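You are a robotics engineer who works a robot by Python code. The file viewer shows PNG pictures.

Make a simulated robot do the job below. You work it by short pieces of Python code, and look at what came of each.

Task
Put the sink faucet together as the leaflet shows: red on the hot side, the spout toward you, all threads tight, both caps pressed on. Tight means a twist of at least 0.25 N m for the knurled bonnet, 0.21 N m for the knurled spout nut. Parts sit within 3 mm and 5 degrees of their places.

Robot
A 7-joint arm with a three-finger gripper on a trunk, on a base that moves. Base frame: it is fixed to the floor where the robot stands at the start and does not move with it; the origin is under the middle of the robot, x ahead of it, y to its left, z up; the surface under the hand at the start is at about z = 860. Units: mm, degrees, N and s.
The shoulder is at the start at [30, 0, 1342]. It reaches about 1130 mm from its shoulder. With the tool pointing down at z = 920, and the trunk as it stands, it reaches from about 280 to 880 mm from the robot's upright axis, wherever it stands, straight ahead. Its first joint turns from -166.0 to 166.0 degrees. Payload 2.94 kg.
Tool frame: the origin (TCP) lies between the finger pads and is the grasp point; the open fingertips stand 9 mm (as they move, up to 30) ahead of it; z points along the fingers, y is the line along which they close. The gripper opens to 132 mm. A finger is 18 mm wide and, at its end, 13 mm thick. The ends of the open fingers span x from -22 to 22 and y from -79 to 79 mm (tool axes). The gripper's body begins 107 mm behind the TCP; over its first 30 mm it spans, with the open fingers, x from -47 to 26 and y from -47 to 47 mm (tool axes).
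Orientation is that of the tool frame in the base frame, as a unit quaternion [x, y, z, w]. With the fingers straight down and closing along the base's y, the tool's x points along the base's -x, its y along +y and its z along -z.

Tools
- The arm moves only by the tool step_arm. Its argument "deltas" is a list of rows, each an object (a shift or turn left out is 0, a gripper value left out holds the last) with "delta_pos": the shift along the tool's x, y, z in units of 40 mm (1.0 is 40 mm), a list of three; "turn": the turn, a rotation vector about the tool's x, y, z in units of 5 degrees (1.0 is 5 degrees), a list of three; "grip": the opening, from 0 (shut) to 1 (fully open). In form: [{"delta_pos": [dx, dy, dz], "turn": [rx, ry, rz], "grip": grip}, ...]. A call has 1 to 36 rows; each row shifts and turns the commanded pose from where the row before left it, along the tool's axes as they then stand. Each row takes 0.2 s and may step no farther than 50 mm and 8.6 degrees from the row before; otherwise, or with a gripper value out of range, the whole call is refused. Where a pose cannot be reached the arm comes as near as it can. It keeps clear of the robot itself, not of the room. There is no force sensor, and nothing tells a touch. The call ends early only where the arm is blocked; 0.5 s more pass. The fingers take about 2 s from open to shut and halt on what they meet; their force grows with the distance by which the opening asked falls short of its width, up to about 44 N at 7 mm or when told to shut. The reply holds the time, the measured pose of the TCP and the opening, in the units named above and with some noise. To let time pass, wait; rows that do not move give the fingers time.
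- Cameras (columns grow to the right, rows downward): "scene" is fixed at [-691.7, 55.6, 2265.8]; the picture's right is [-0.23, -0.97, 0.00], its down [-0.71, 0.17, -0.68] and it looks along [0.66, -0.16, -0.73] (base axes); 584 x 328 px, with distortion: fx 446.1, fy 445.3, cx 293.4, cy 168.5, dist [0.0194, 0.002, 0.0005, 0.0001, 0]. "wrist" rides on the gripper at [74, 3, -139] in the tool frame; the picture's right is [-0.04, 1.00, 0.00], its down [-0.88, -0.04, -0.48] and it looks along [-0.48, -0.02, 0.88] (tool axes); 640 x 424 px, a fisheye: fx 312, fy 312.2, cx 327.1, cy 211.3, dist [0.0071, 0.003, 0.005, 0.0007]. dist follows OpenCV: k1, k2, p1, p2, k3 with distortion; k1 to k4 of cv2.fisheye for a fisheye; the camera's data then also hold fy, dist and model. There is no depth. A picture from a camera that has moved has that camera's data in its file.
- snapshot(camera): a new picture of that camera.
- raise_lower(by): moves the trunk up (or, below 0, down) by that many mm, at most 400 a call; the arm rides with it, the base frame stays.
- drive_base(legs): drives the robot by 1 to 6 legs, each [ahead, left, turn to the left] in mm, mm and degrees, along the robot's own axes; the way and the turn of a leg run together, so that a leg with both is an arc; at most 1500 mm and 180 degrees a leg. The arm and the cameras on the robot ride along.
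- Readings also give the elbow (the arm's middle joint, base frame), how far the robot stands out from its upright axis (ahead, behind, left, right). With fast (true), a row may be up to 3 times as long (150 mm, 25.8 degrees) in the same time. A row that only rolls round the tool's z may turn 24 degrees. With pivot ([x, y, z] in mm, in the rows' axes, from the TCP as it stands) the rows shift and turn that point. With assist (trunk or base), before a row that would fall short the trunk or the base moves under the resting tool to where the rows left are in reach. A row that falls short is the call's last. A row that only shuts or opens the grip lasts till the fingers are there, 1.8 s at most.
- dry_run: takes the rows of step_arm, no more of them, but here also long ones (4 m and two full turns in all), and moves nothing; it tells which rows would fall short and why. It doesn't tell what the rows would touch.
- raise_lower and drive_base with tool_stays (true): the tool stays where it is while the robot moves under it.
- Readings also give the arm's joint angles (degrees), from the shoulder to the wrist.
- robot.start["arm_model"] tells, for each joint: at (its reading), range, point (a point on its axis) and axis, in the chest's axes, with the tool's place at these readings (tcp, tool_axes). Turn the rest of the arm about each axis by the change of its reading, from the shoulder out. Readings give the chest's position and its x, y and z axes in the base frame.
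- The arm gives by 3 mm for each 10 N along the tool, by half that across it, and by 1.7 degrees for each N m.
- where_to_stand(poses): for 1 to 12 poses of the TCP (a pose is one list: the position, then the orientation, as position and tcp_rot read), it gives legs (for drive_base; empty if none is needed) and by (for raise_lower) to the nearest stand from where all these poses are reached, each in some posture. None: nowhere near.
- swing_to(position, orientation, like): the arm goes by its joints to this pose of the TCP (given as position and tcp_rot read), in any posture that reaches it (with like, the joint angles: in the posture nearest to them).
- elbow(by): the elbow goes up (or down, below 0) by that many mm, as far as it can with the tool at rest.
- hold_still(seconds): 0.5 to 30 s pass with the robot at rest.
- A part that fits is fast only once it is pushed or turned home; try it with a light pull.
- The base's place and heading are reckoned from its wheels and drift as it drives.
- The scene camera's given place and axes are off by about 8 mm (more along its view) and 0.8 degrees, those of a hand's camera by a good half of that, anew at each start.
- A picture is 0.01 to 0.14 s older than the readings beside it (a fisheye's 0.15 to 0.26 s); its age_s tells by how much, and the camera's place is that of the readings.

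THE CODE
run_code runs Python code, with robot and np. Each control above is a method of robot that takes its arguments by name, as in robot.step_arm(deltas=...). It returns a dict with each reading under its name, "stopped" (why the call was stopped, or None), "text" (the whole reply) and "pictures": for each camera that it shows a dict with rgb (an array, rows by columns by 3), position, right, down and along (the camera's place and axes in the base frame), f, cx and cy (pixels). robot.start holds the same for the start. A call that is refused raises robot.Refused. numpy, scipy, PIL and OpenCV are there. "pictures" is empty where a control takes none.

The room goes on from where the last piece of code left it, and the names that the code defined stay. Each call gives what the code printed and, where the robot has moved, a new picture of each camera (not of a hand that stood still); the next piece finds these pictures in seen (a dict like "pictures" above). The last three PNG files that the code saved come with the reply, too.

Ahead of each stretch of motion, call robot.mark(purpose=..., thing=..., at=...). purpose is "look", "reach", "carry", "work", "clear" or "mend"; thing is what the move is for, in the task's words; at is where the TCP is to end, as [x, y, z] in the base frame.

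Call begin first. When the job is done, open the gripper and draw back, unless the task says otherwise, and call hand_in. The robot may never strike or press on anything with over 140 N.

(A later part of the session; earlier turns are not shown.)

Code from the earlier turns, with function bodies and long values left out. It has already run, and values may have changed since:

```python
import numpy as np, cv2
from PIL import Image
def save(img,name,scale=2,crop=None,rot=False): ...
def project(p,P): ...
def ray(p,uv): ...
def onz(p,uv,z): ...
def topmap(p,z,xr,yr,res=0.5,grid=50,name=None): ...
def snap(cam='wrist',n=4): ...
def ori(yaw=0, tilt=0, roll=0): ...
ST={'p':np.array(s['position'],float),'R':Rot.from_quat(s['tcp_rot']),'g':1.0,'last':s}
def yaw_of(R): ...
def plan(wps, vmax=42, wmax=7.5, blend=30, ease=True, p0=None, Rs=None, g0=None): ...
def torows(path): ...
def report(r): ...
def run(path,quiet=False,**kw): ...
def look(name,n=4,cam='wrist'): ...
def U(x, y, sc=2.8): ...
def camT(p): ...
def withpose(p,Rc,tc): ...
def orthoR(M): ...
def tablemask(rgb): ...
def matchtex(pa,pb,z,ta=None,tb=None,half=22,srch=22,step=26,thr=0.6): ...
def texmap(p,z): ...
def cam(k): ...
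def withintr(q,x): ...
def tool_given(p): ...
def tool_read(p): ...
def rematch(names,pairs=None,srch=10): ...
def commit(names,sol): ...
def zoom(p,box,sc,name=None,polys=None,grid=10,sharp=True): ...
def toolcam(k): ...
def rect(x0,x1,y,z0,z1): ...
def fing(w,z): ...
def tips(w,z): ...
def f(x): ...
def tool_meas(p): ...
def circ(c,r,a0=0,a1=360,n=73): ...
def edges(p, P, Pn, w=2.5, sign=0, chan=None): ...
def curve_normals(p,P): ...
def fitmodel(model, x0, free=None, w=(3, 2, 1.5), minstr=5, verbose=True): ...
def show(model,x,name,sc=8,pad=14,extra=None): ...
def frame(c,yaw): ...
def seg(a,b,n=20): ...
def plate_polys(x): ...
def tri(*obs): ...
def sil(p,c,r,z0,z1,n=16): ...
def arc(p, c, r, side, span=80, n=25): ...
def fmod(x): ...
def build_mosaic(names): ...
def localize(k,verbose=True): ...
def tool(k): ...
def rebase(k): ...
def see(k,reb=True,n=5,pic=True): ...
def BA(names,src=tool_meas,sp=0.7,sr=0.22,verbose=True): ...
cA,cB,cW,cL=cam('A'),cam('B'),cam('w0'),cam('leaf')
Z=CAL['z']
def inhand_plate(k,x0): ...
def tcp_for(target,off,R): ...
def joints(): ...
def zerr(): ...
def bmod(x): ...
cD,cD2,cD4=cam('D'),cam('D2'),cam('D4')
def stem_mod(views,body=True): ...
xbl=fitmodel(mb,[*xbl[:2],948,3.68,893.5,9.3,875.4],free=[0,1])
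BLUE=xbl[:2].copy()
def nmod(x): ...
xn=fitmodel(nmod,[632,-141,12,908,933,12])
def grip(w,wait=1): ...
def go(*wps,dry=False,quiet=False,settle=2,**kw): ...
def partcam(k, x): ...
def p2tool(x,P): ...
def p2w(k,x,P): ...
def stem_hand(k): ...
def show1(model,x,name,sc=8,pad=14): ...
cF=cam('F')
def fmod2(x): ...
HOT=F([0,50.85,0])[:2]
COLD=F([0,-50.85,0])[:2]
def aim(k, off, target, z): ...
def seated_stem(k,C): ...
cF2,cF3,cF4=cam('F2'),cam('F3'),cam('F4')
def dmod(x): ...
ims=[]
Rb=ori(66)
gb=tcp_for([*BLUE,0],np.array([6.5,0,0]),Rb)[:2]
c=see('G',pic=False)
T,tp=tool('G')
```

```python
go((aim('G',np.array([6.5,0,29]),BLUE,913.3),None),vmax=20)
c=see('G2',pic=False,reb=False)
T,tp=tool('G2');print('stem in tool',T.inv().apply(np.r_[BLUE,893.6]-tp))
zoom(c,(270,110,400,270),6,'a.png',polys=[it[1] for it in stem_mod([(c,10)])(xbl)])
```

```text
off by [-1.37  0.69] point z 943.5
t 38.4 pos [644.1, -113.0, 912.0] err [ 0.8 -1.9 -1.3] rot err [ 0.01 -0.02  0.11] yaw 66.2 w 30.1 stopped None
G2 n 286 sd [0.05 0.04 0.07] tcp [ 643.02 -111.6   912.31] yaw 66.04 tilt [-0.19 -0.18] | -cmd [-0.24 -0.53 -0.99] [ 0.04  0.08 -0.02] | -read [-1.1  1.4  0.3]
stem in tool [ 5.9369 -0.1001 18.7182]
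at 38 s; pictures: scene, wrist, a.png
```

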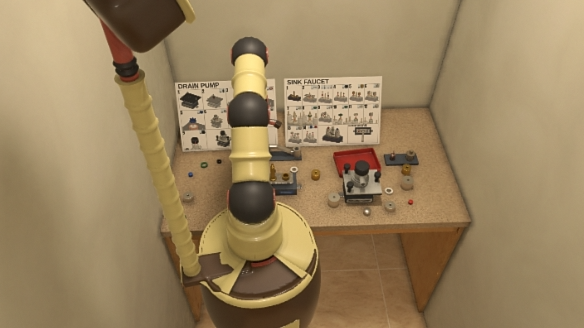

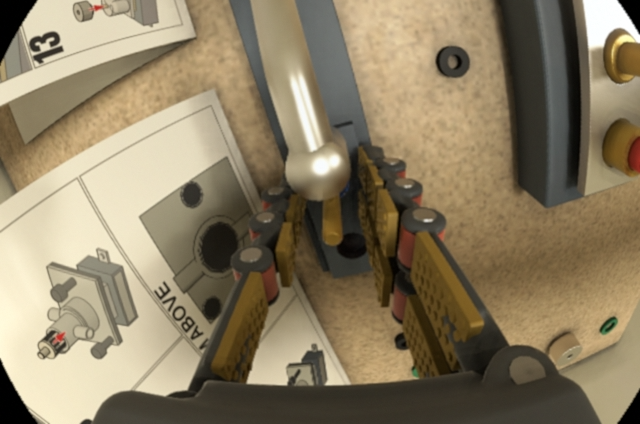

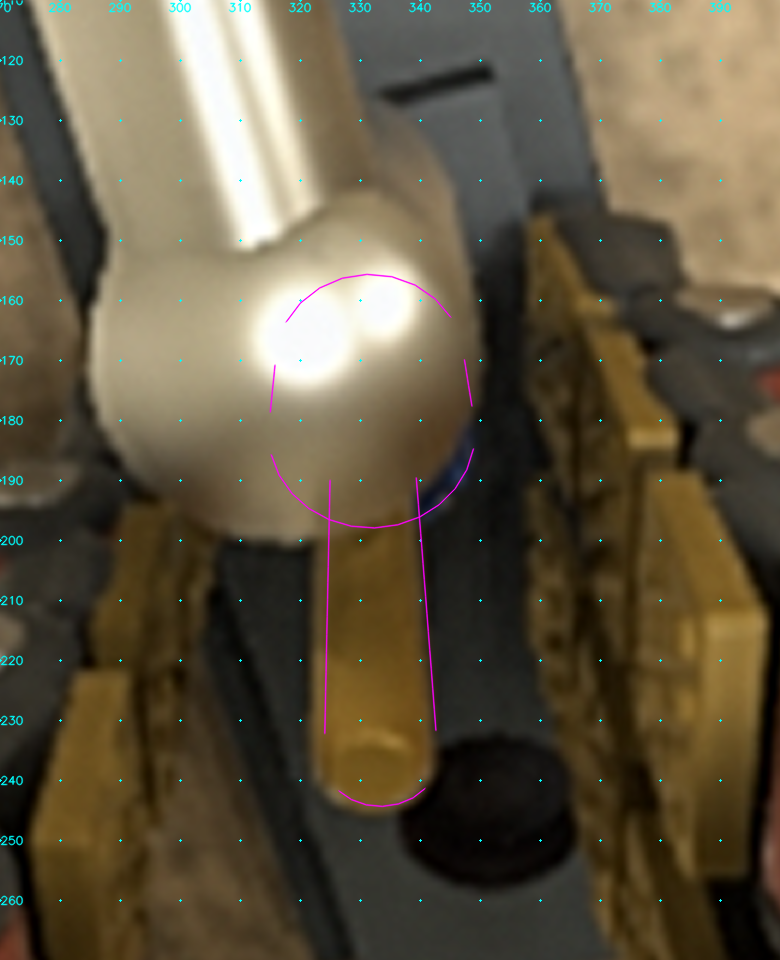

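```python
rebase('G2')
r=grip(10)
if 16<r['width']<21:
    robot.mark(purpose='carry',thing='blue stem',at=[COLD[0]+2.4,COLD[1]+5.4,965])
    p0=ST['p'].copy();d=np.array([np.cos(np.radians(80)),np.sin(np.radians(80)),0])
    tg=tcp_for([*COLD,0],np.array([5.9,0,0]),Rb)
    path=plan([(p0+[0,0,11.5],None),(p0+7*d+[0,0,20],None)],vmax=7,blend=2,ease=False)
    path+=plan([(p0+9*d+[0,0,92],None),([540,-185,1008],None),([tg[0],tg[1],1002],Rb),([tg[0],tg[1],986],None)],p0=path[-1][0],vmax=35,blend=15)
    run(path+[path[-1]]*2)
    c=see('H',pic=False)
    zoom(c,(280,110,390,290),5.5,'a.png',polys=[circ([*COLD,934.2],r) for r in (10,14.6)])
```

```text
t 39.8 pos [646.0, -113.1, 912.4] err [ 3.  -1.5  0.1] rot err [-0.03 -0.11  0.13] yaw 66.2 w 19.3 stopped None
t 43.5 pos [458.5, -174.7, 988.7] err [ 3.7 -1.5  2.7] rot err [0.   0.   0.17] yaw 66.2 w 19.3 stopped None
H n 760 sd [0.04 0.02 0.02] tcp [ 456.88 -173.14  987.99] yaw 66.10 tilt [-0.   0.1] | -cmd [2.11 0.1  1.99] [-0.   0.1  0.1] | -read [-1.6  1.6 -0.7]
at 44 s; pictures: scene, wrist, a.png
```

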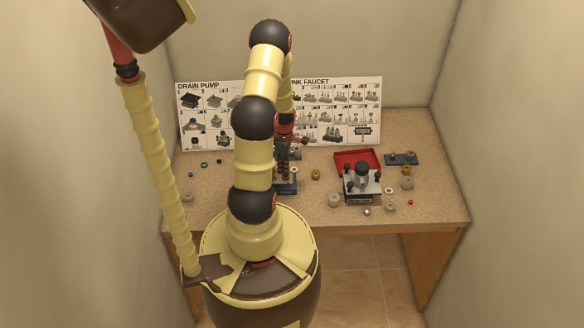

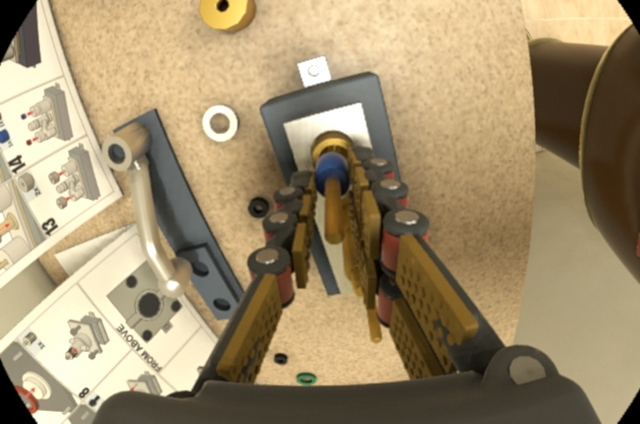

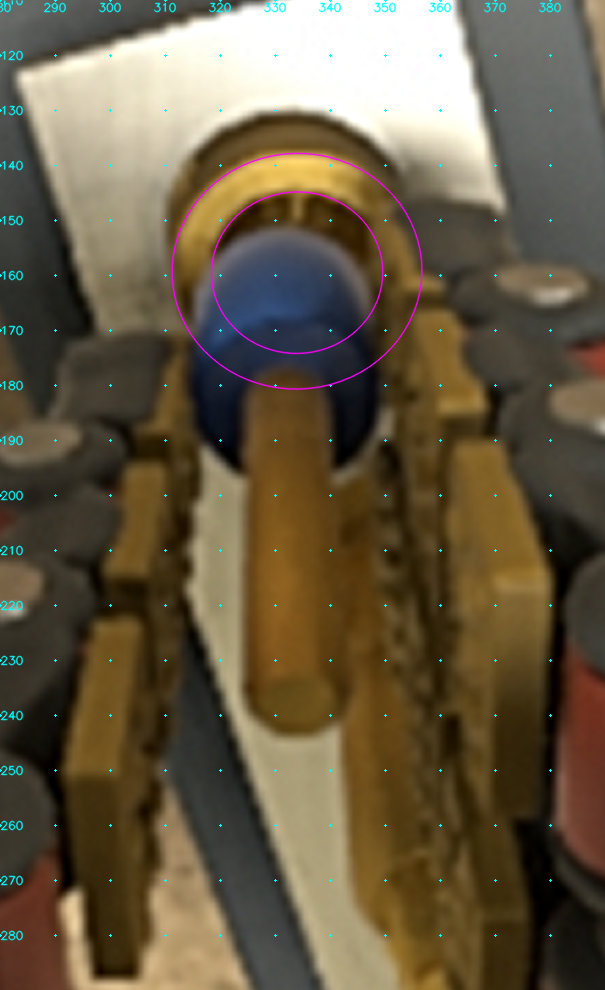

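```python
def sub(mod,idx): return lambda x:[mod(x)[i] for i in idx]
for k,x0 in (('F',[-0.2,0.1,18.1,0,0,3.95,9.3,26.18]),('H',[5.9,-0.1,18.7,0,0,3.95,9.3,26.18])):
    xa=fitmodel(sub(stem_hand(k),[3]),x0,free=[0,1],minstr=2);xb_=fitmodel(sub(stem_hand(k),[0,1,2]),x0,free=[0,1],minstr=2)
offb=p2tool(xa,[0,0,-26.18]);print(offb)
go((aim('H',offb,COLD,934.3+2.5+offb[2]),None),vmax=12)
c=see('H2',pic=False,reb=False);aim('H2',offb,COLD,0)
zoom(c,(290,125,380,225),9,'a.png',polys=[circ([*COLD,934.2],r) for r in (10,14.6)])
```

```text
fit [-0.2   0.1  18.1   0.    0.    3.95  9.3  26.18] n 15 mad px 0.16
fit [ 0.45  0.03 18.1   0.    0.    3.95  9.3  26.18] n 38 mad px 0.20
fit [ 6.16  0.07 18.7   0.    0.    3.95  9.3  26.18] n 14 mad px 0.08
fit [ 6.93 -0.07 18.7   0.    0.    3.95  9.3  26.18] n 37 mad px 0.16
[ 6.1645  0.0671 44.88  ]
off by [ 1.87 -0.11] point z 943.1
t 44.2 pos [456.2, -175.2, 980.7] err [ 1.2 -2.2 -1. ] rot err [ 0.   -0.1   0.07] yaw 66.2 w 19.3 stopped None
H2 n 735 sd [0.04 0.02 0.02] tcp [ 454.44 -173.47  981.23] yaw 66.06 tilt [0.02 0.06] | -cmd [-0.57 -0.44 -0.45] [ 0.02 -0.04 -0.04] | -read [-1.8  1.7  0.5]
off by [-0.54 -0.42] point z 936.3
at 44 s; pictures: scene, wrist, a.png
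```

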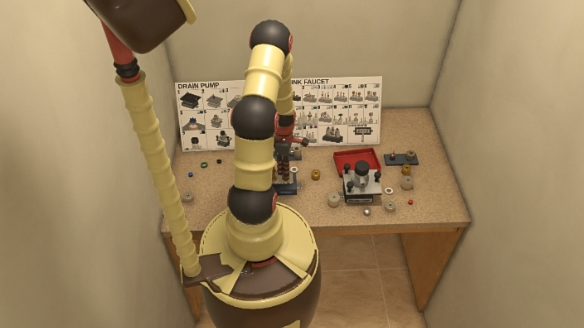

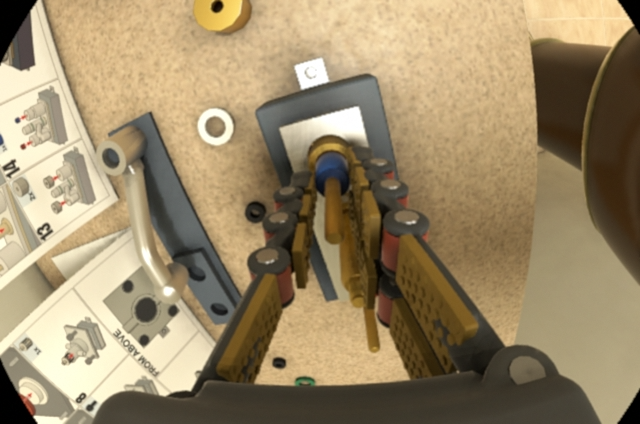

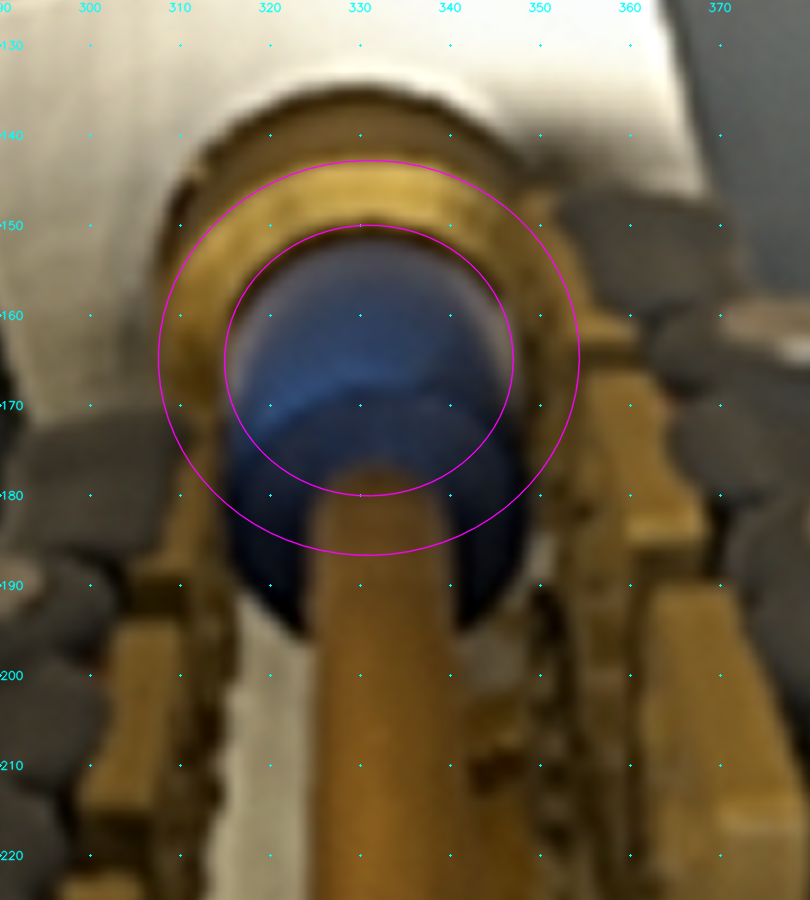

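```python
z0=zerr()
go((aim('H2',offb,COLD,974.5),None),settle=0)
if zerr()-z0<1.8:
    go((ST['p']+[0,0,-10.8],None),vmax=8)
    c=see('H3',pic=False,reb=False);aim('H3',offb,COLD,0)
    if tool('H3')[1][2]<965.5:
        rebase('H3')
        robot.mark(purpose='clear',thing='blue stem',at=list(ST['p']+[0,0,1.5]))
        go((ST['p']+[0,0,1.5],None,30),settle=4)
        c=see('H4',pic=False)
        zoom(c,(290,120,380,260),7,'a.png',polys=[circ([*COLD,934.2],r) for r in (10,14.6)]+[circ([*COLD,z],3.6) for z in (998.4,)])
def ring_mod(views,hole=True):
    def mod(x):
        c=x[:2];h,ro,ri=x[2:5];o=[]
        for cc in views:
            o+=[(cc,arc(cc,[c[0],c[1],Z+h],ro,1,85)),(cc,arc(cc,[c[0],c[1],Z],ro,-1,85))]
            if hole: o+=[(cc,circ([c[0],c[1],Z+h],ri,n=37))]
        return o
    return mod
cG2,cH=cam('G2'),cam('H')
s1=onz(cG2,(453,61),Z+5);print(s1)
m1=ring_mod([cG2,cD4,cA,cB,cH,cF3]);x1=fitmodel(m1,[s1[0],s1[1],9,9,4.5]);show(m1,x1,'b.png',sc=10,pad=6)
s2=onz(cB,(310,316),Z+5);print(s2)
m2=ring_mod([cB,cH,cam('H2'),cam('C')],False);x2=fitmodel(m2,[s2[0],s2[1],*x1[2:]],free=[0,1]);show(m2,x2,'c.png',sc=10,pad=6)
```

```text
off by [-0.54 -0.42] point z 936.3
t 44.9 pos [456.1, -174.3, 972.9] err [ 0.6 -1.7 -2.1] rot err [ 0.   -0.1   0.07] yaw 66.2 w 19.3 stopped None
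t 45.9 pos [456.9, -175.3, 963.6] err [ 1.4 -2.7 -0.6] rot err [ 0.   -0.1   0.07] yaw 66.2 w 19.3 stopped None
H3 n 681 sd [0.03 0.02 0.02] tcp [ 454.86 -173.02  963.1 ] yaw 66.06 tilt [0.01 0.07] | -cmd [-0.69 -0.42 -1.05] [ 0.01 -0.03 -0.05] | -read [-2.   2.3 -0.5]
off by [-0.13  0.02] point z 918.2
t 48.1 pos [456.2, -174.5, 964.7] err [ 1.3 -1.5  0.1] rot err [0.06 0.25 0.27] yaw 66.3 w 29.8 stopped None
H4 n 666 sd [0.03 0.02 0.02] tcp [ 455.32 -173.43  964.77] yaw 66.08 tilt [0.1  0.23] | -cmd [ 0.46 -0.4   0.17] [0.09 0.17 0.02] | -read [-0.9  1.1  0.1]
[ 546.0753 -146.1811  865.2558]
fit [ 546.32 -146.09    7.8     9.47    4.27] n 487 mad px 0.21
[654.2409  71.5375 865.2558]
fit [654.74  70.63   7.8    9.47   4.27] n 176 mad px 0.27
at 48 s; pictures: scene, wrist, a.png, b.png, c.png
```

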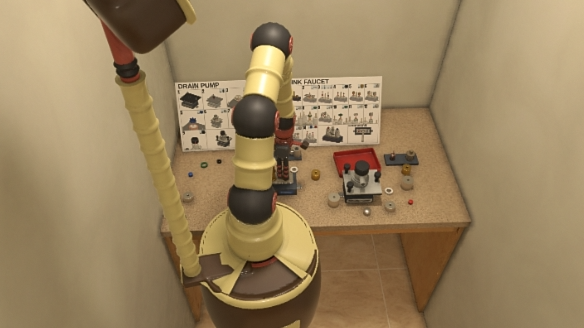

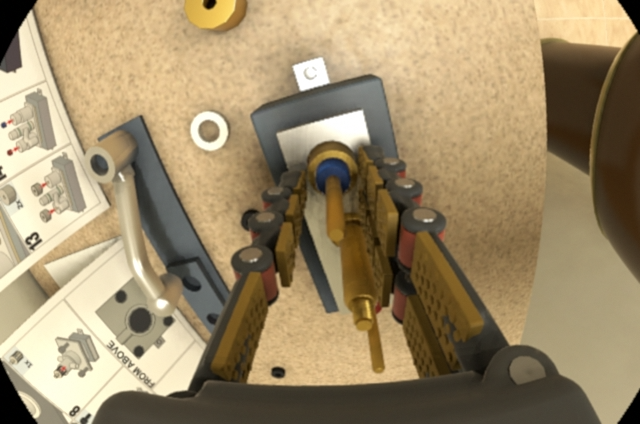

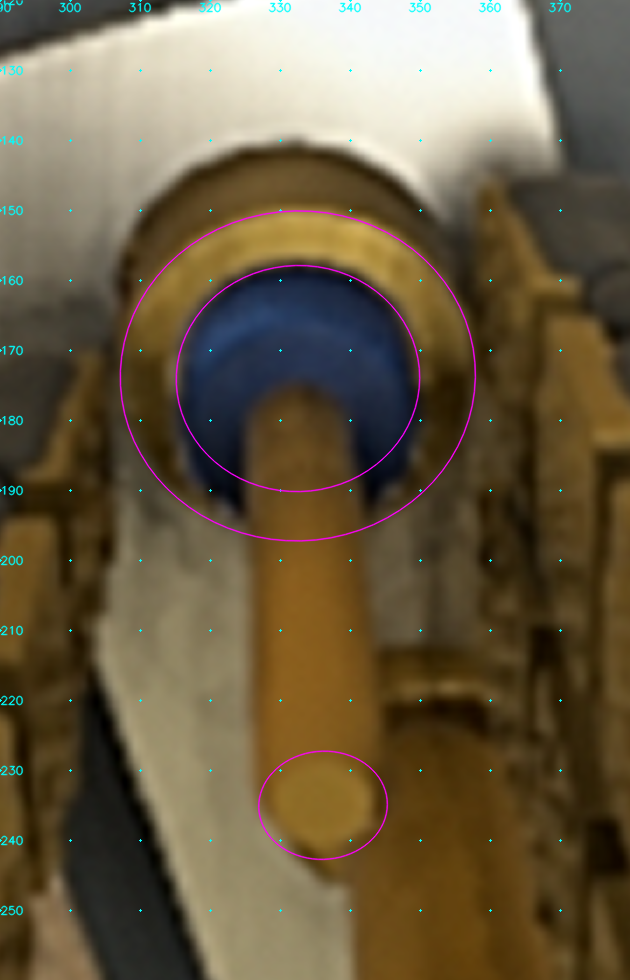

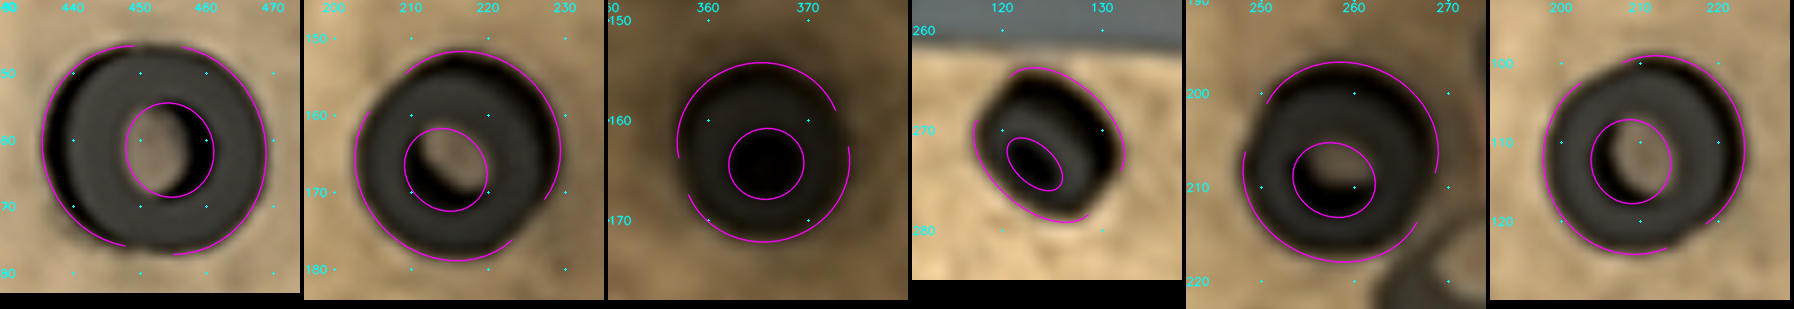

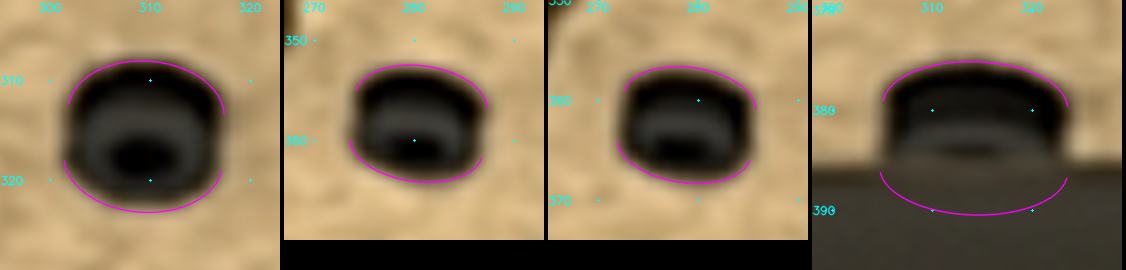

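```python
S1=x1[:2].copy();S2=x2[:2].copy()
robot.mark(purpose='reach',thing='black seal',at=[S1[0],S1[1],891])
go(([ST['p'][0],ST['p'][1],1042],None),([S1[0],S1[1],1030],ori(72)),([S1[0],S1[1],899],None,30),blend=22)
c=see('I',pic=False)
T,tp=tool('I');print('seal in tool',T.inv().apply(np.r_[S1,868]-tp))
zoom(c,(280,130,390,230),8,'a.png',polys=[it[1] for it in ring_mod([c])(x1)])
```

```text
t 50.7 pos [548.5, -146.2, 898.8] err [ 2.2 -0.1 -0.2] rot err [ 0.13 -0.19  0.02] yaw 72.0 w 29.8 stopped None
I n 234 sd [0.05 0.04 0.04] tcp [ 546.96 -145.33  899.59] yaw 71.90 tilt [ 0.14 -0.1 ] | -cmd [0.65 0.76 0.59] [ 0.14 -0.1  -0.1 ] | -read [-1.5  0.9  0.8]
seal in tool [ 1.0082  0.4097 31.5871]
at 51 s; pictures: scene, wrist, a.png
```

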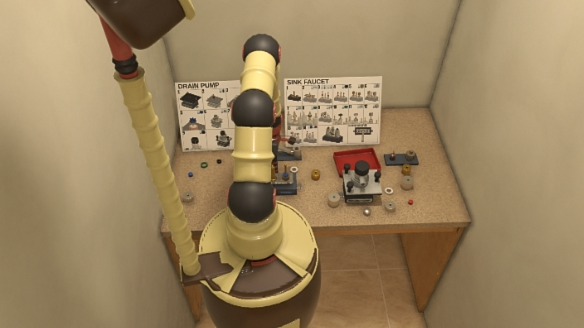

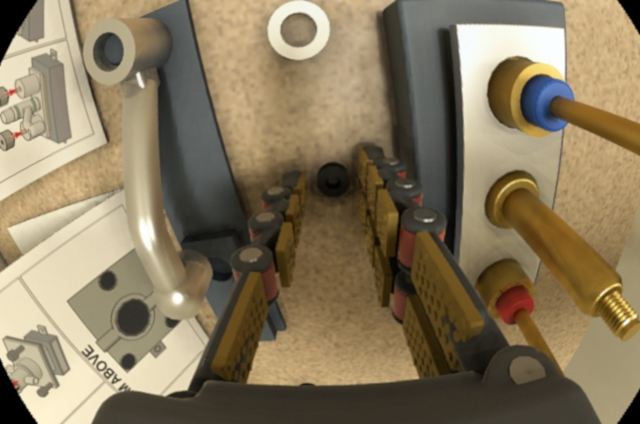

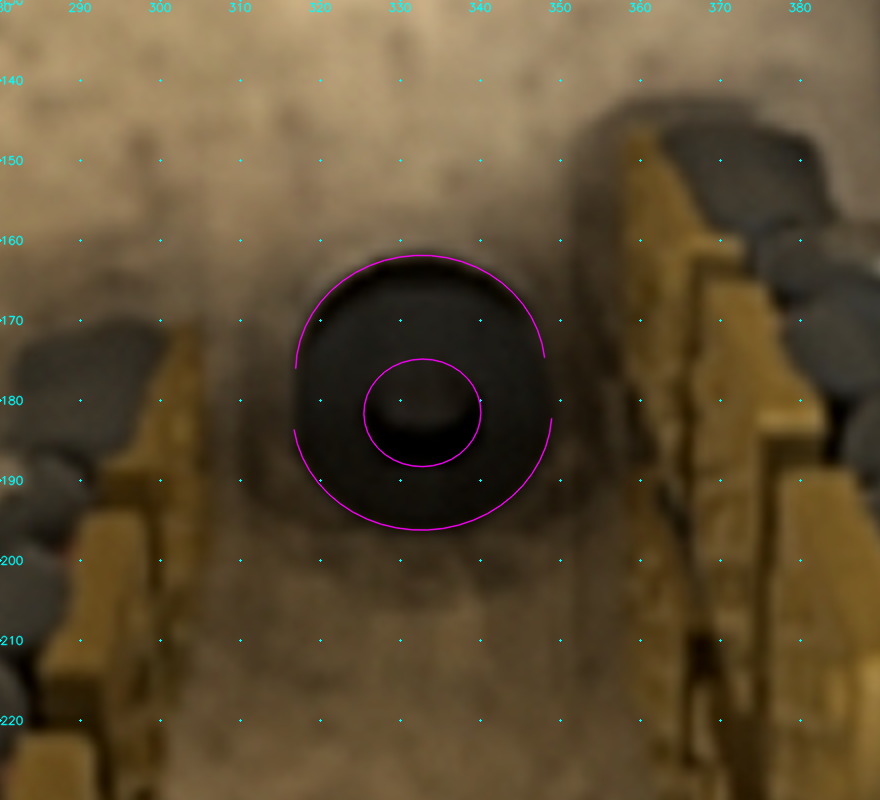

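```python
go((aim('I',np.array([0,0,29]),S1,890.8),None),settle=0,quiet=True)
r=grip(13)
look('I2',3);localize('I2')
if 16<r['width']<21:
    robot.mark(purpose='carry',thing='black seal',at=[COLD[0],COLD[1],975])
    go(([S1[0],S1[1],1046],None),([COLD[0],COLD[1],1050],None),([COLD[0],COLD[1],1040],None),blend=25)
    c=see('J',pic=False)
    zoom(c,(290,120,380,220),9,'a.png',polys=[circ([*COLD,998.4],3.95)])
```

```text
off by [0.7  0.82] point z 870.6
t 52.8 pos [546.9, -148.6, 890.4] err [ 0.6 -2.4 -0.4] rot err [0.02 0.08 0.12] yaw 72.0 w 18.0 stopped None
I2 n 183 sd [0.05 0.04 0.04] tcp [ 545.69 -145.86  890.86] yaw 71.89 tilt [ 0.17 -0.02] | -cmd [-0.58  0.29  0.06] [ 0.03  0.09 -0.01] | -read [-1.2  2.7  0.5]
t 55.2 pos [453.1, -179.8, 1038.5] err [ 0.7 -1.2 -1.5] rot err [-0.   -0.08  0.12] yaw 72.0 w 18.0 stopped None
J n 731 sd [0.06 0.03 0.03] tcp [ 452.03 -178.29 1039.19] yaw 71.94 tilt [ 0.01 -0.14] | -cmd [-0.34  0.35 -0.81] [-0.12 -0.04  0.03] | -read [-1.1  1.5  0.7]
at 55 s; pictures: scene, wrist, a.png
```

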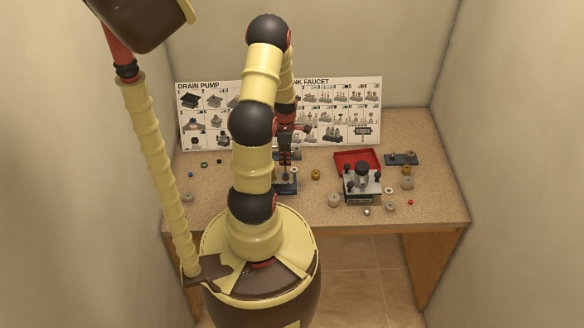

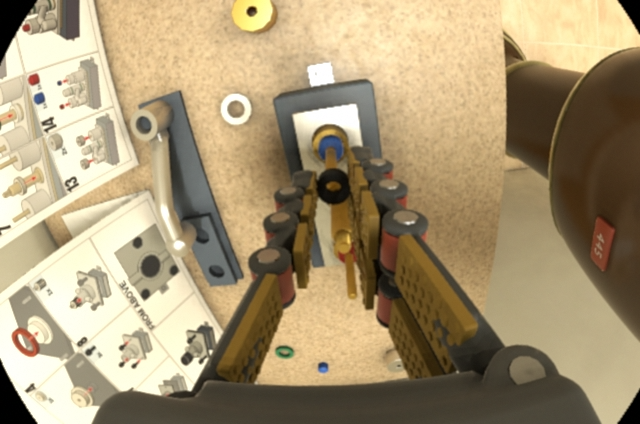

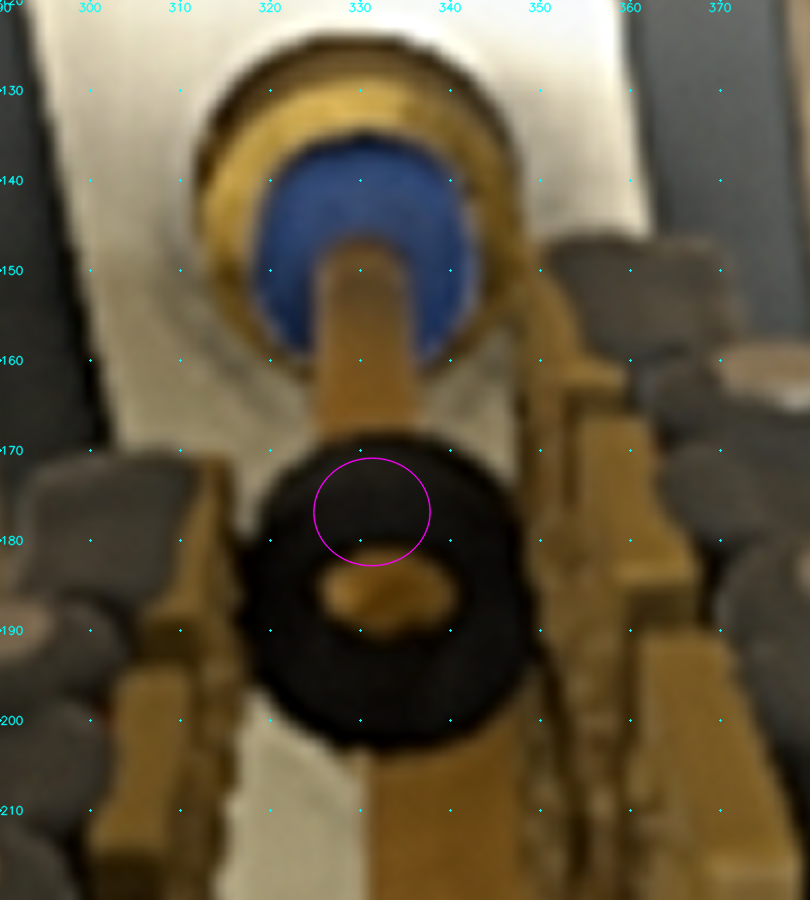

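```python
cI,cI2,cJ,cH4,cG=cam('I'),cam('I2'),cam('J'),cam('H4'),cam('G')
def rod_mod(views):
    # x: tip x,y ; foot x,y (z=943); tip z ; r
    def mod(x):
        o=[]
        for cc,z0,z1,tip in views:
            for P in sil(cc,x[:2],x[5],z0,z1):
                P=P.copy();P[:,:2]+=np.outer((998.4-P[:,2])/55,x[2:4]-x[:2]);o.append((cc,P))
            if tip: o.append((cc,arc(cc,[x[0],x[1],x[4]-1],x[5],1,50,7)))
        return o
    return mod
mc=rod_mod([(cI,948,972,0),(cI2,948,968,0),(cH4,950,994,0),(cJ,955,970,0)])
xc=fitmodel(mc,[*COLD,*COLD,998.4,3.95],free=[0,1,2,3,5],w=(2,1.5,1.5));print(xc[:4]-np.r_[COLD,COLD]);show(mc,xc,'a.png')
mh=rod_mod([(cF4,950,994,1),(cG,948,975,0),(cI,950,975,0),(cH4,975,995,1),(cam('H2'),980,995,1)])
xh_=fitmodel(mh,[*HOT,*HOT,998.4,3.95],w=(2,1.5,1.5));print(xh_[:4]-np.r_[HOT,HOT]);show(mh,xh_,'b.png')
def ring_hand(k,sp=55):
    def mod(x):
        c=partcam(k,x);h,ro,ri=x[5:8]   # origin: centre of the top face
        return [(c,arc(c,[0,0,0],ro,1,sp)),(c,arc(c,[0,0,-h],ro,-1,sp)),(c,arc(c,[0,0,0],ri,-1,50,11)),(c,arc(c,[0,0,-h],ri,1,50,11))]
    return mod
xg=fitmodel(ring_hand('J'),[0,0.4,22.8,0,0,7.8,9.47,4.4],free=[0,1,6,7]);show1(ring_hand('J'),xg,'c.png',sc=14)
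```

```text
fit [ 452.6  -178.5   452.53 -178.51  998.4     3.9 ] n 127 mad px 0.17
[0.2311 0.1433 0.1629 0.1272]
fit [471.45 -79.01 471.4  -78.64 998.25   3.81] n 174 mad px 0.14
[ 0.1312 -0.2867  0.0825  0.0788]
fit [ 0.38  0.5  22.8   0.    0.    7.8   9.55  4.61] n 72 mad px 0.12
at 55 s; pictures: a.png, b.png, c.png
```

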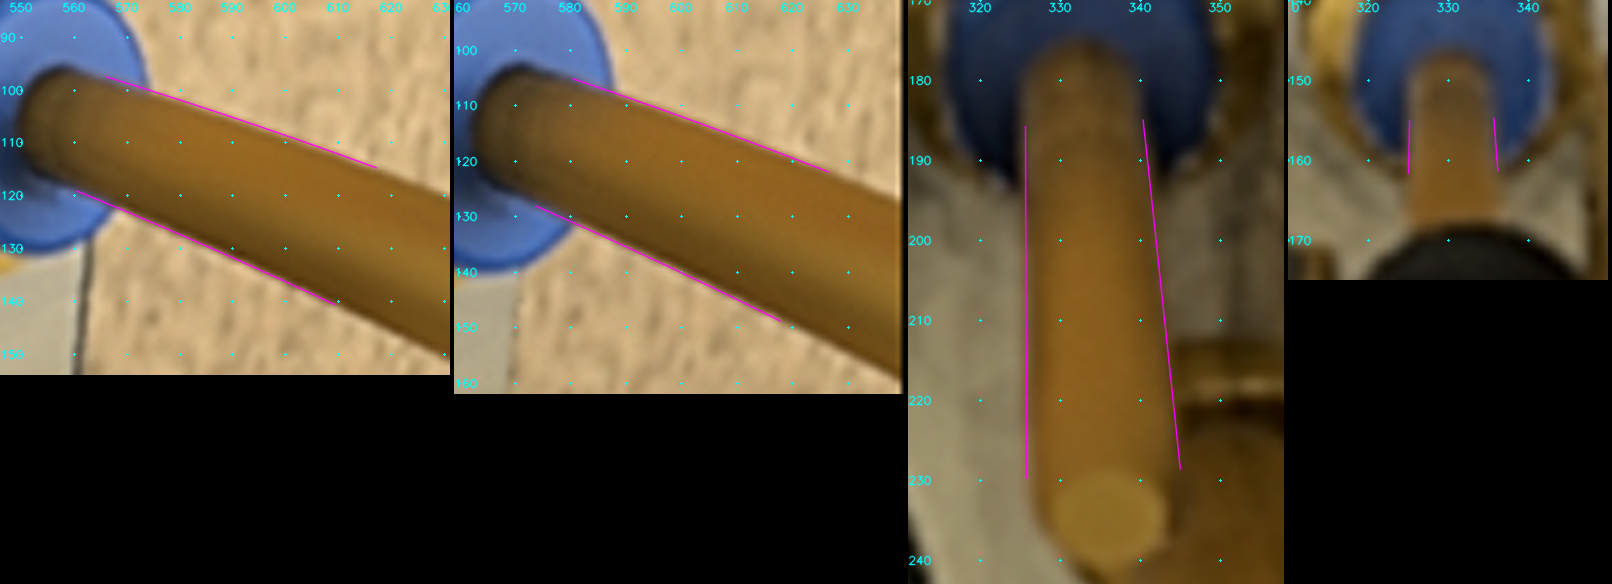

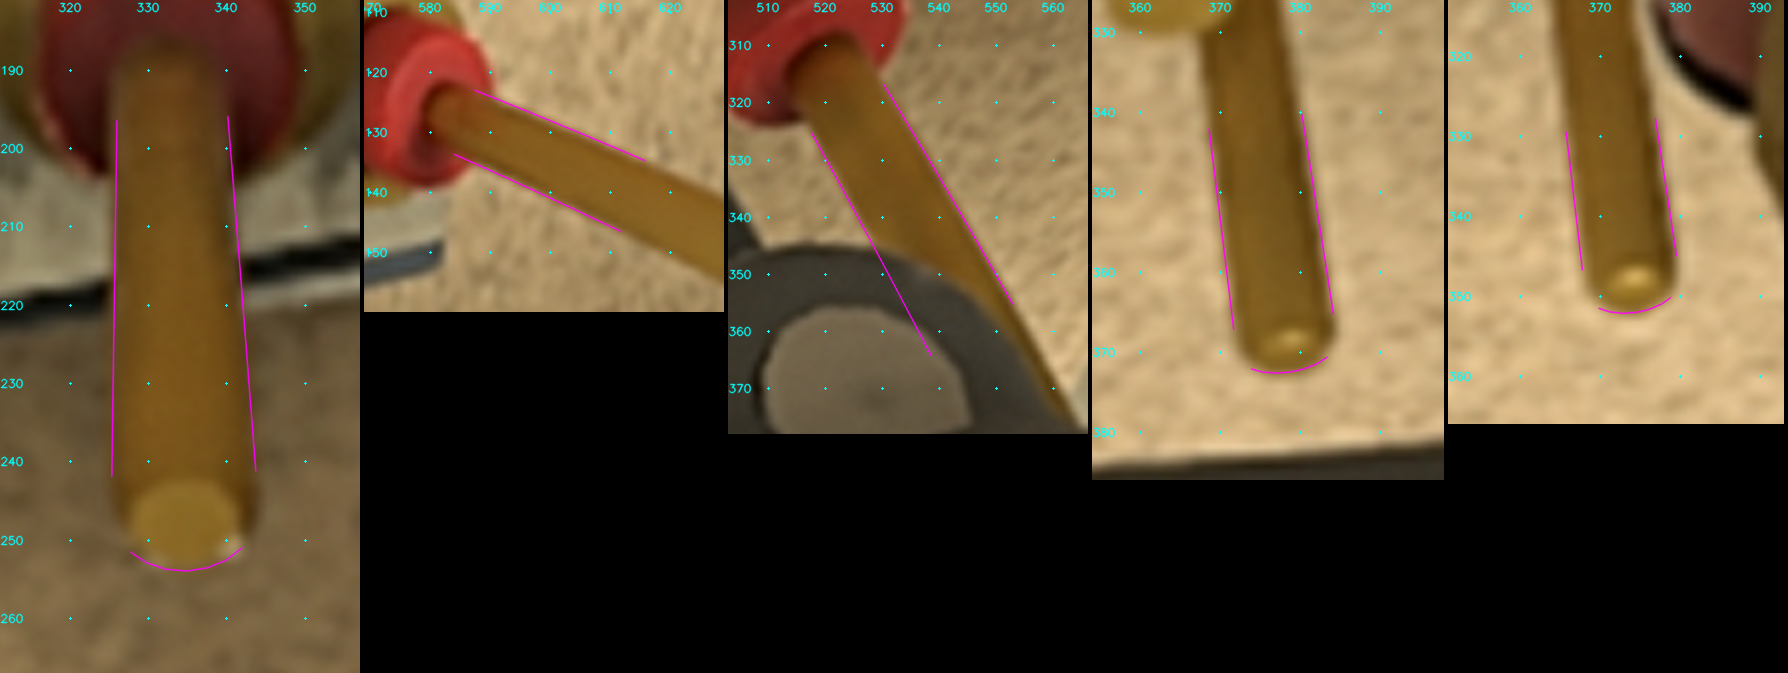

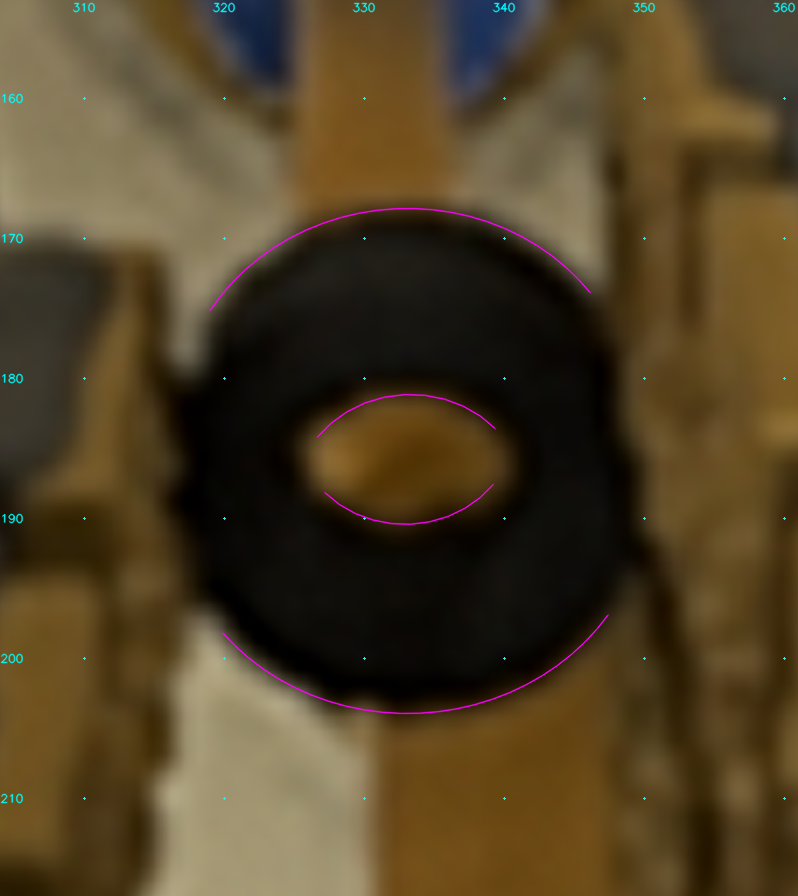

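```python
RODC=xc[:2].copy();RODH=xh_[:2].copy()
def thread(k,off,C,zentry,zseat,depth=4.5,press=1.0,vmax=16,tag=None,Cseat=None):
    # off: the part's lower-face centre in the tool frame
    tag=tag or k
    go((aim(k,off,C,zentry-depth+off[2]),None),vmax=6,quiet=True)
    see(tag+'a',pic=False,reb=False,n=3)
    T,tp=tool(tag+'a');zb=(T.apply(off)+tp)[2]
    if zb>zentry-depth+2.2:
        aim(tag+'a',off,C,0);print('CAUGHT');return False
    go((aim(tag+'a',off,C if Cseat is None else Cseat,zseat-press+off[2]),None),vmax=vmax,quiet=True)
    see(tag+'b',pic=False,reb=False,n=4);aim(tag+'b',off,C,0);return True
off=p2tool(xg,[0,0,-7.8])
ok=thread('J',off,RODC,998.4,943.6)
k='Jb' if ok else 'Ja'
x=fitmodel(ring_hand(k),xg,free=[0,1,6,7],minstr=3);zoom(cam(k),(290,130,380,270),7,'a.png')
```

```text
off by [-1.09  0.01] point z 1008.6
Ja n 722 sd [0.06 0.03 0.03] tcp [ 452.83 -179.21 1024.76] yaw 71.91 tilt [ 0.04 -0.17] | -cmd [-0.29 -0.91  0.26] [ 0.03 -0.04 -0.02] | -read [-2.6  2.7  0.7]
off by [-0.27 -0.89] point z 994.2
Jb n 649 sd [0.04 0.03 0.02] tcp [ 453.61 -178.47  974.89] yaw 71.90 tilt [-0.06 -0.38] | -cmd [ 0.21 -1.06  1.95] [-0.07 -0.24 -0.03] | -read [0.1 1.5 0.3]
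off by [ 0.62 -0.21] point z 944.3
fit [ 0.38  0.5  22.8   0.    0.    7.8   9.59  4.56] n 54 mad px 0.11
at 58 s; pictures: scene, wrist, a.png
```

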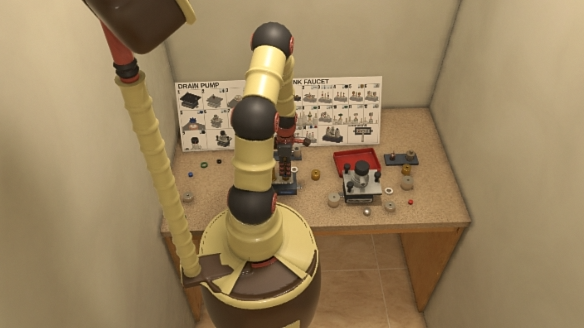

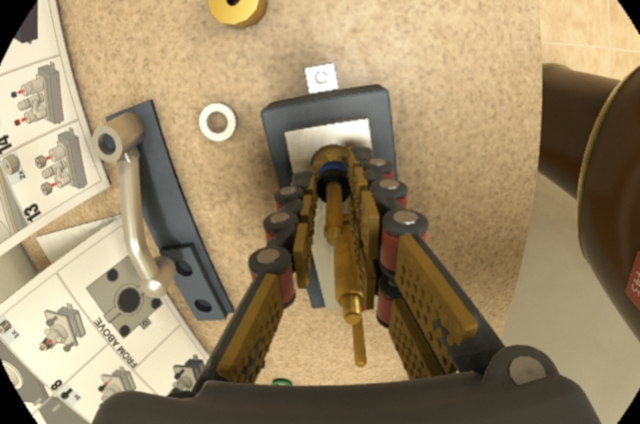

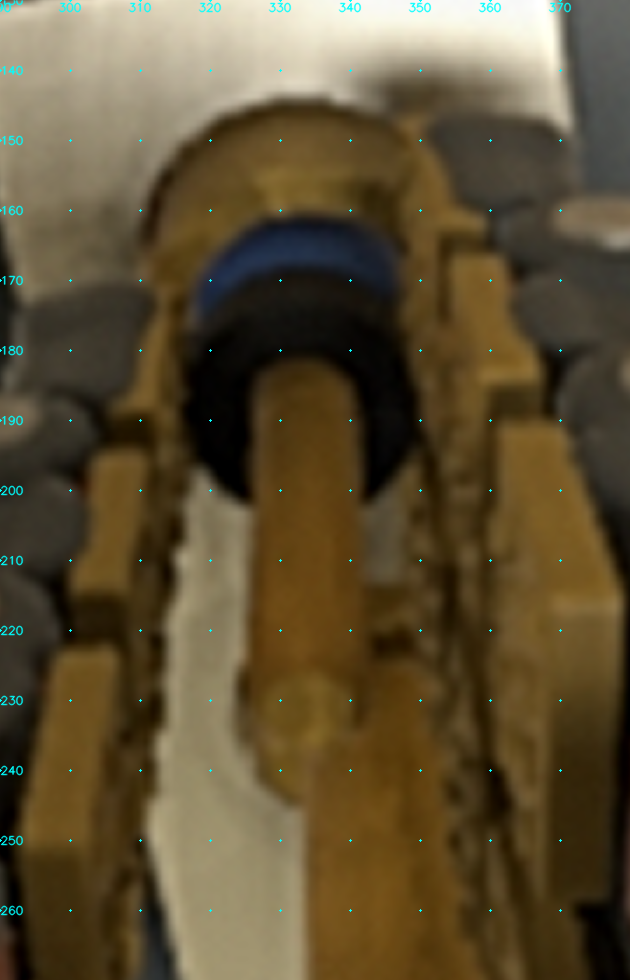

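```python
def release(w,up=1.0,k=None):
    # open while taking the small press off; returns a path to be run with what follows
    n=max(3,int(np.ceil(abs(w-ST['last']['width'])/13.))+2)
    p=ST['p'].copy()
    return [(p+[0,0,up*(i+1)/n],ST['R'],w/132.) for i in range(n)]
def chain(pre,wps,settle=2,quiet=False,**kw):
    path=pre+plan(wps,p0=pre[-1][0],Rs=pre[-1][1],g0=pre[-1][2],**kw);return run(path+[path[-1]]*settle,quiet=quiet)
robot.mark(purpose='clear',thing='black seal',at=[COLD[0],COLD[1],1000])
chain(release(30,2.5),[([ST['p'][0],ST['p'][1],1000],None)],settle=0,quiet=True,ease=False,vmax=20)
robot.mark(purpose='reach',thing='second black seal',at=[S2[0],S2[1],891])
go(([ST['p'][0],ST['p'][1],1050],None),([560,-40,1045],None),([S2[0],S2[1],985],ori(72)),([S2[0],S2[1],900],None,30),blend=25)
c=see('K',pic=False)
x2=fitmodel(ring_mod([c]),x2,free=[0,1]);S2=x2[:2].copy()
T,tp=tool('K');print('seal in tool',T.inv().apply(np.r_[S2,868]-tp))
zoom(c,(280,130,390,230),8,'a.png',polys=[it[1] for it in ring_mod([c])(x2)])
```

```text
t 63.5 pos [655.5, 68.9, 900.1] err [ 0.8 -1.7  0.1] rot err [-0.19 -0.13  0.18] yaw 72.2 w 29.7 stopped None
K n 445 sd [0.03 0.02 0.03] tcp [654.05  71.56 900.14] yaw 71.84 tilt [-0.06 -0.16] | -cmd [-0.7   0.93  0.14] [-0.06 -0.16 -0.16] | -read [-1.5  2.7  0. ]
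fit [654.2   70.78   7.8    9.47   4.27] n 82 mad px 0.19
seal in tool [ 0.6804 -0.2939 32.1418]
at 64 s; pictures: scene, wrist, a.png
```

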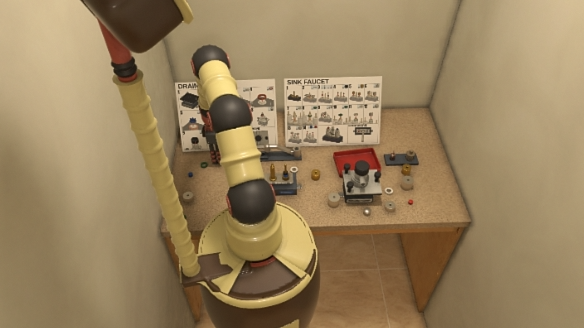

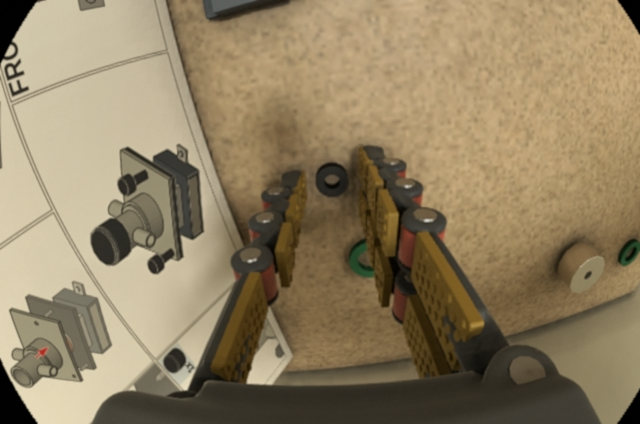

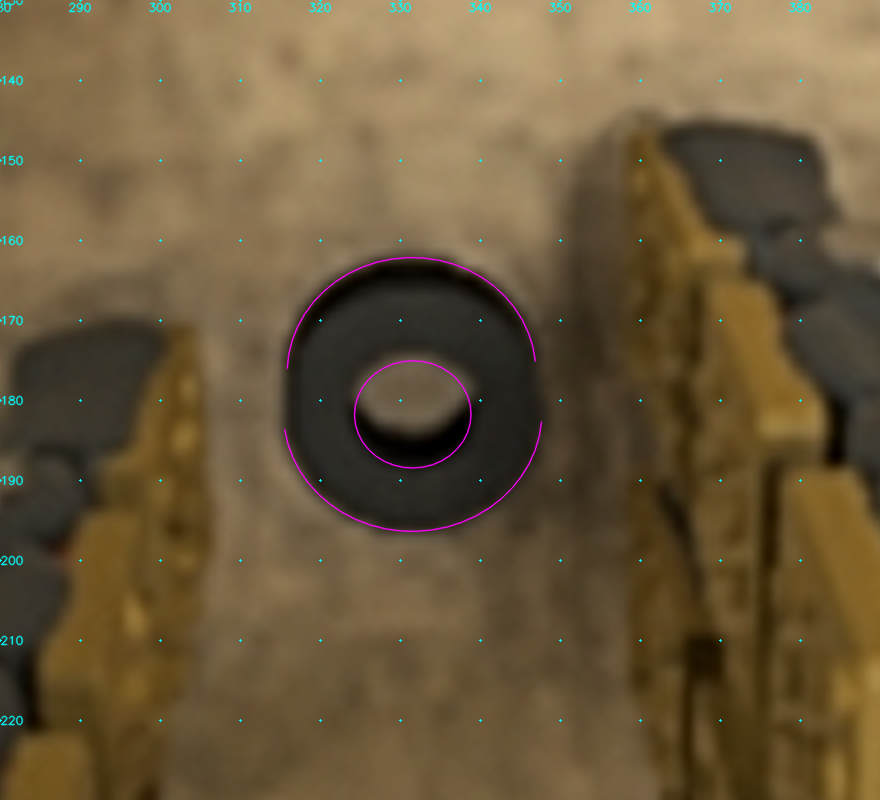

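```python
go((aim('K',np.array([0.3,0.4,29]),S2,890.8),None),settle=0,quiet=True)
r=grip(13)
look('K2',3);localize('K2');zt=tool('K2')[1][2]-(Z+7.8)
if 16<r['width']<21:
    robot.mark(purpose='carry',thing='second black seal',at=[HOT[0],HOT[1],975])
    go(([S2[0]-10,S2[1]-8,960],None),([520,-40,1052],None),([HOT[0],HOT[1],1052],None),([HOT[0],HOT[1],1038],None),blend=25)
    c=see('L',pic=False)
    xg=fitmodel(ring_hand('L'),[0.3,0.4,zt,0,0,7.8,9.55,4.6],free=[0,1,6,7]);show1(ring_hand('L'),xg,'a.png',sc=14)
    off=p2tool(xg,[0,0,-7.8]);aim('L',off,RODH,0)
```

```text
off by [-0.55  0.58] point z 871.1
t 65.6 pos [655.8, 68.9, 890.9] err [ 1.2 -2.1  0.1] rot err [-0.19  0.12  0.18] yaw 72.0 w 18.4 stopped None
K2 n 428 sd [0.03 0.02 0.03] tcp [654.21  69.75 891.11] yaw 71.85 tilt [-0.18 -0.05] | -cmd [-0.38 -1.22  0.31] [-0.12  0.11  0.01] | -read [-1.6  0.9  0.2]
t 69.1 pos [474.4, -82.5, 1039.2] err [ 3.1 -3.8  1.2] rot err [-0.1   0.19  0.18] yaw 72.0 w 18.4 stopped None
L n 677 sd [0.06 0.04 0.03] tcp [ 472.37  -80.52 1039.38] yaw 71.91 tilt [-0.12  0.03] | -cmd [ 1.05 -1.8   1.38] [-0.06  0.19  0.07] | -read [-2.   2.   0.2]
fit [-1.12  0.59 23.05  0.    0.    7.8   9.63  4.7 ] n 72 mad px 0.10
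off by [ 0.68 -0.33] point z 1008.5
at 69 s; pictures: scene, wrist, a.png
```

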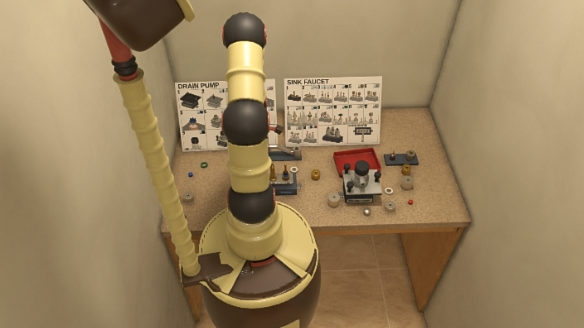

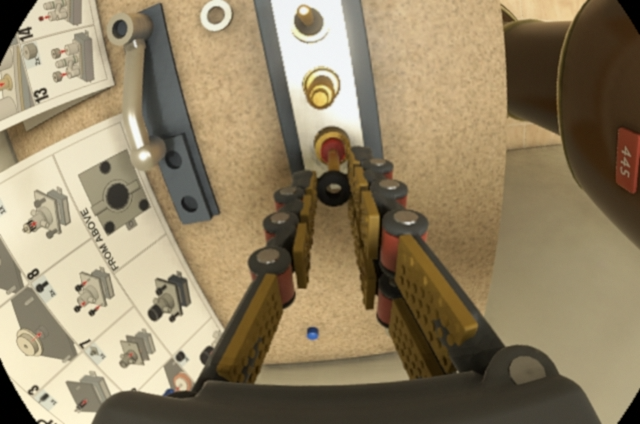

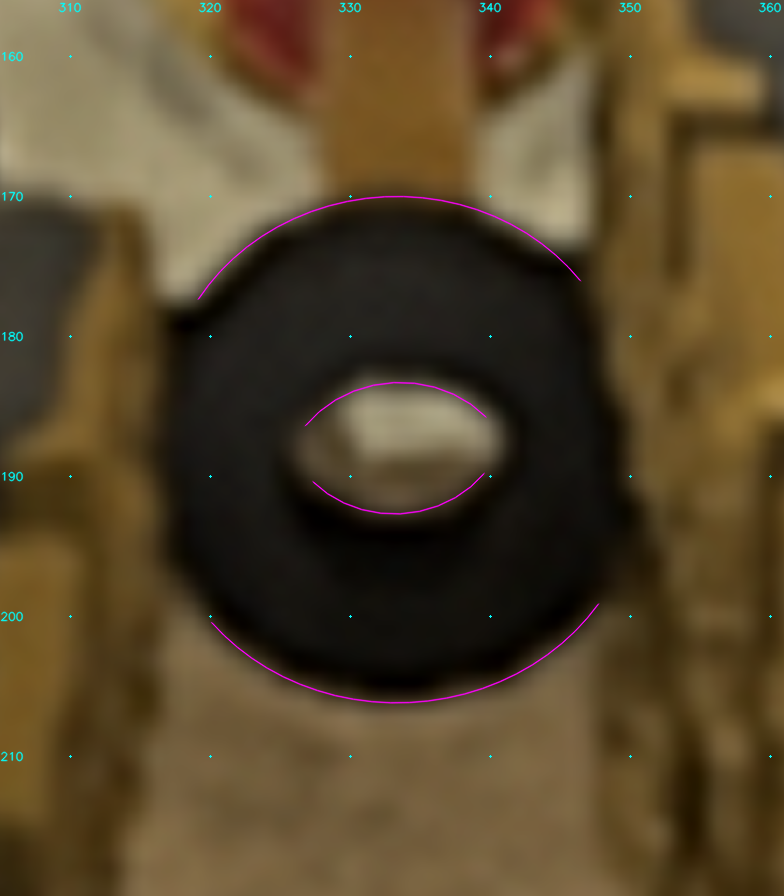

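```python
ok=thread('L',off,RODH,998.4,944.2,press=0.6)
k='Lb' if ok else 'La'
zoom(cam(k),(290,130,380,270),6,'a.png')
b1=tri((cA,(202.3,147.8)),(cJ,(252,11.5)));print(b1)
mbn=ring_mod([cA,cW,cB,cJ,cam('Jb')]);xb1=fitmodel(mbn,[*b1[0][:2],b1[0][2]-Z,18.5,4.6]);show(mbn,xb1,'b.png',sc=10,pad=6)
```

```text
off by [ 0.68 -0.33] point z 1008.5
La n 685 sd [0.05 0.03 0.03] tcp [ 472.23  -80.61 1023.81] yaw 71.93 tilt [-0.09  0.06] | -cmd [ 0.54 -0.42 -0.94] [0.03 0.02 0.01] | -read [-0.2  2.4 -0.6]
off by [ 0.53 -0.4 ] point z 993.0
Lb n 657 sd [0.04 0.03 0.02] tcp [471.64 -79.59 974.37] yaw 71.93 tilt [-0.13  0.05] | -cmd [ 0.48  0.2  -1.02] [-0.01  0.02  0.01] | -read [-0.4  1.7  0.2]
off by [-0.06  0.6 ] point z 943.5
(array([ 475.0317, -309.8754,  894.9912]), [array([-0.1, -0.2]), array([-0.2,  0.1])])
fit [ 475.58 -311.37   31.82   18.04    4.5 ] n 341 mad px 0.24
at 72 s; pictures: scene, wrist, a.png, b.png
```

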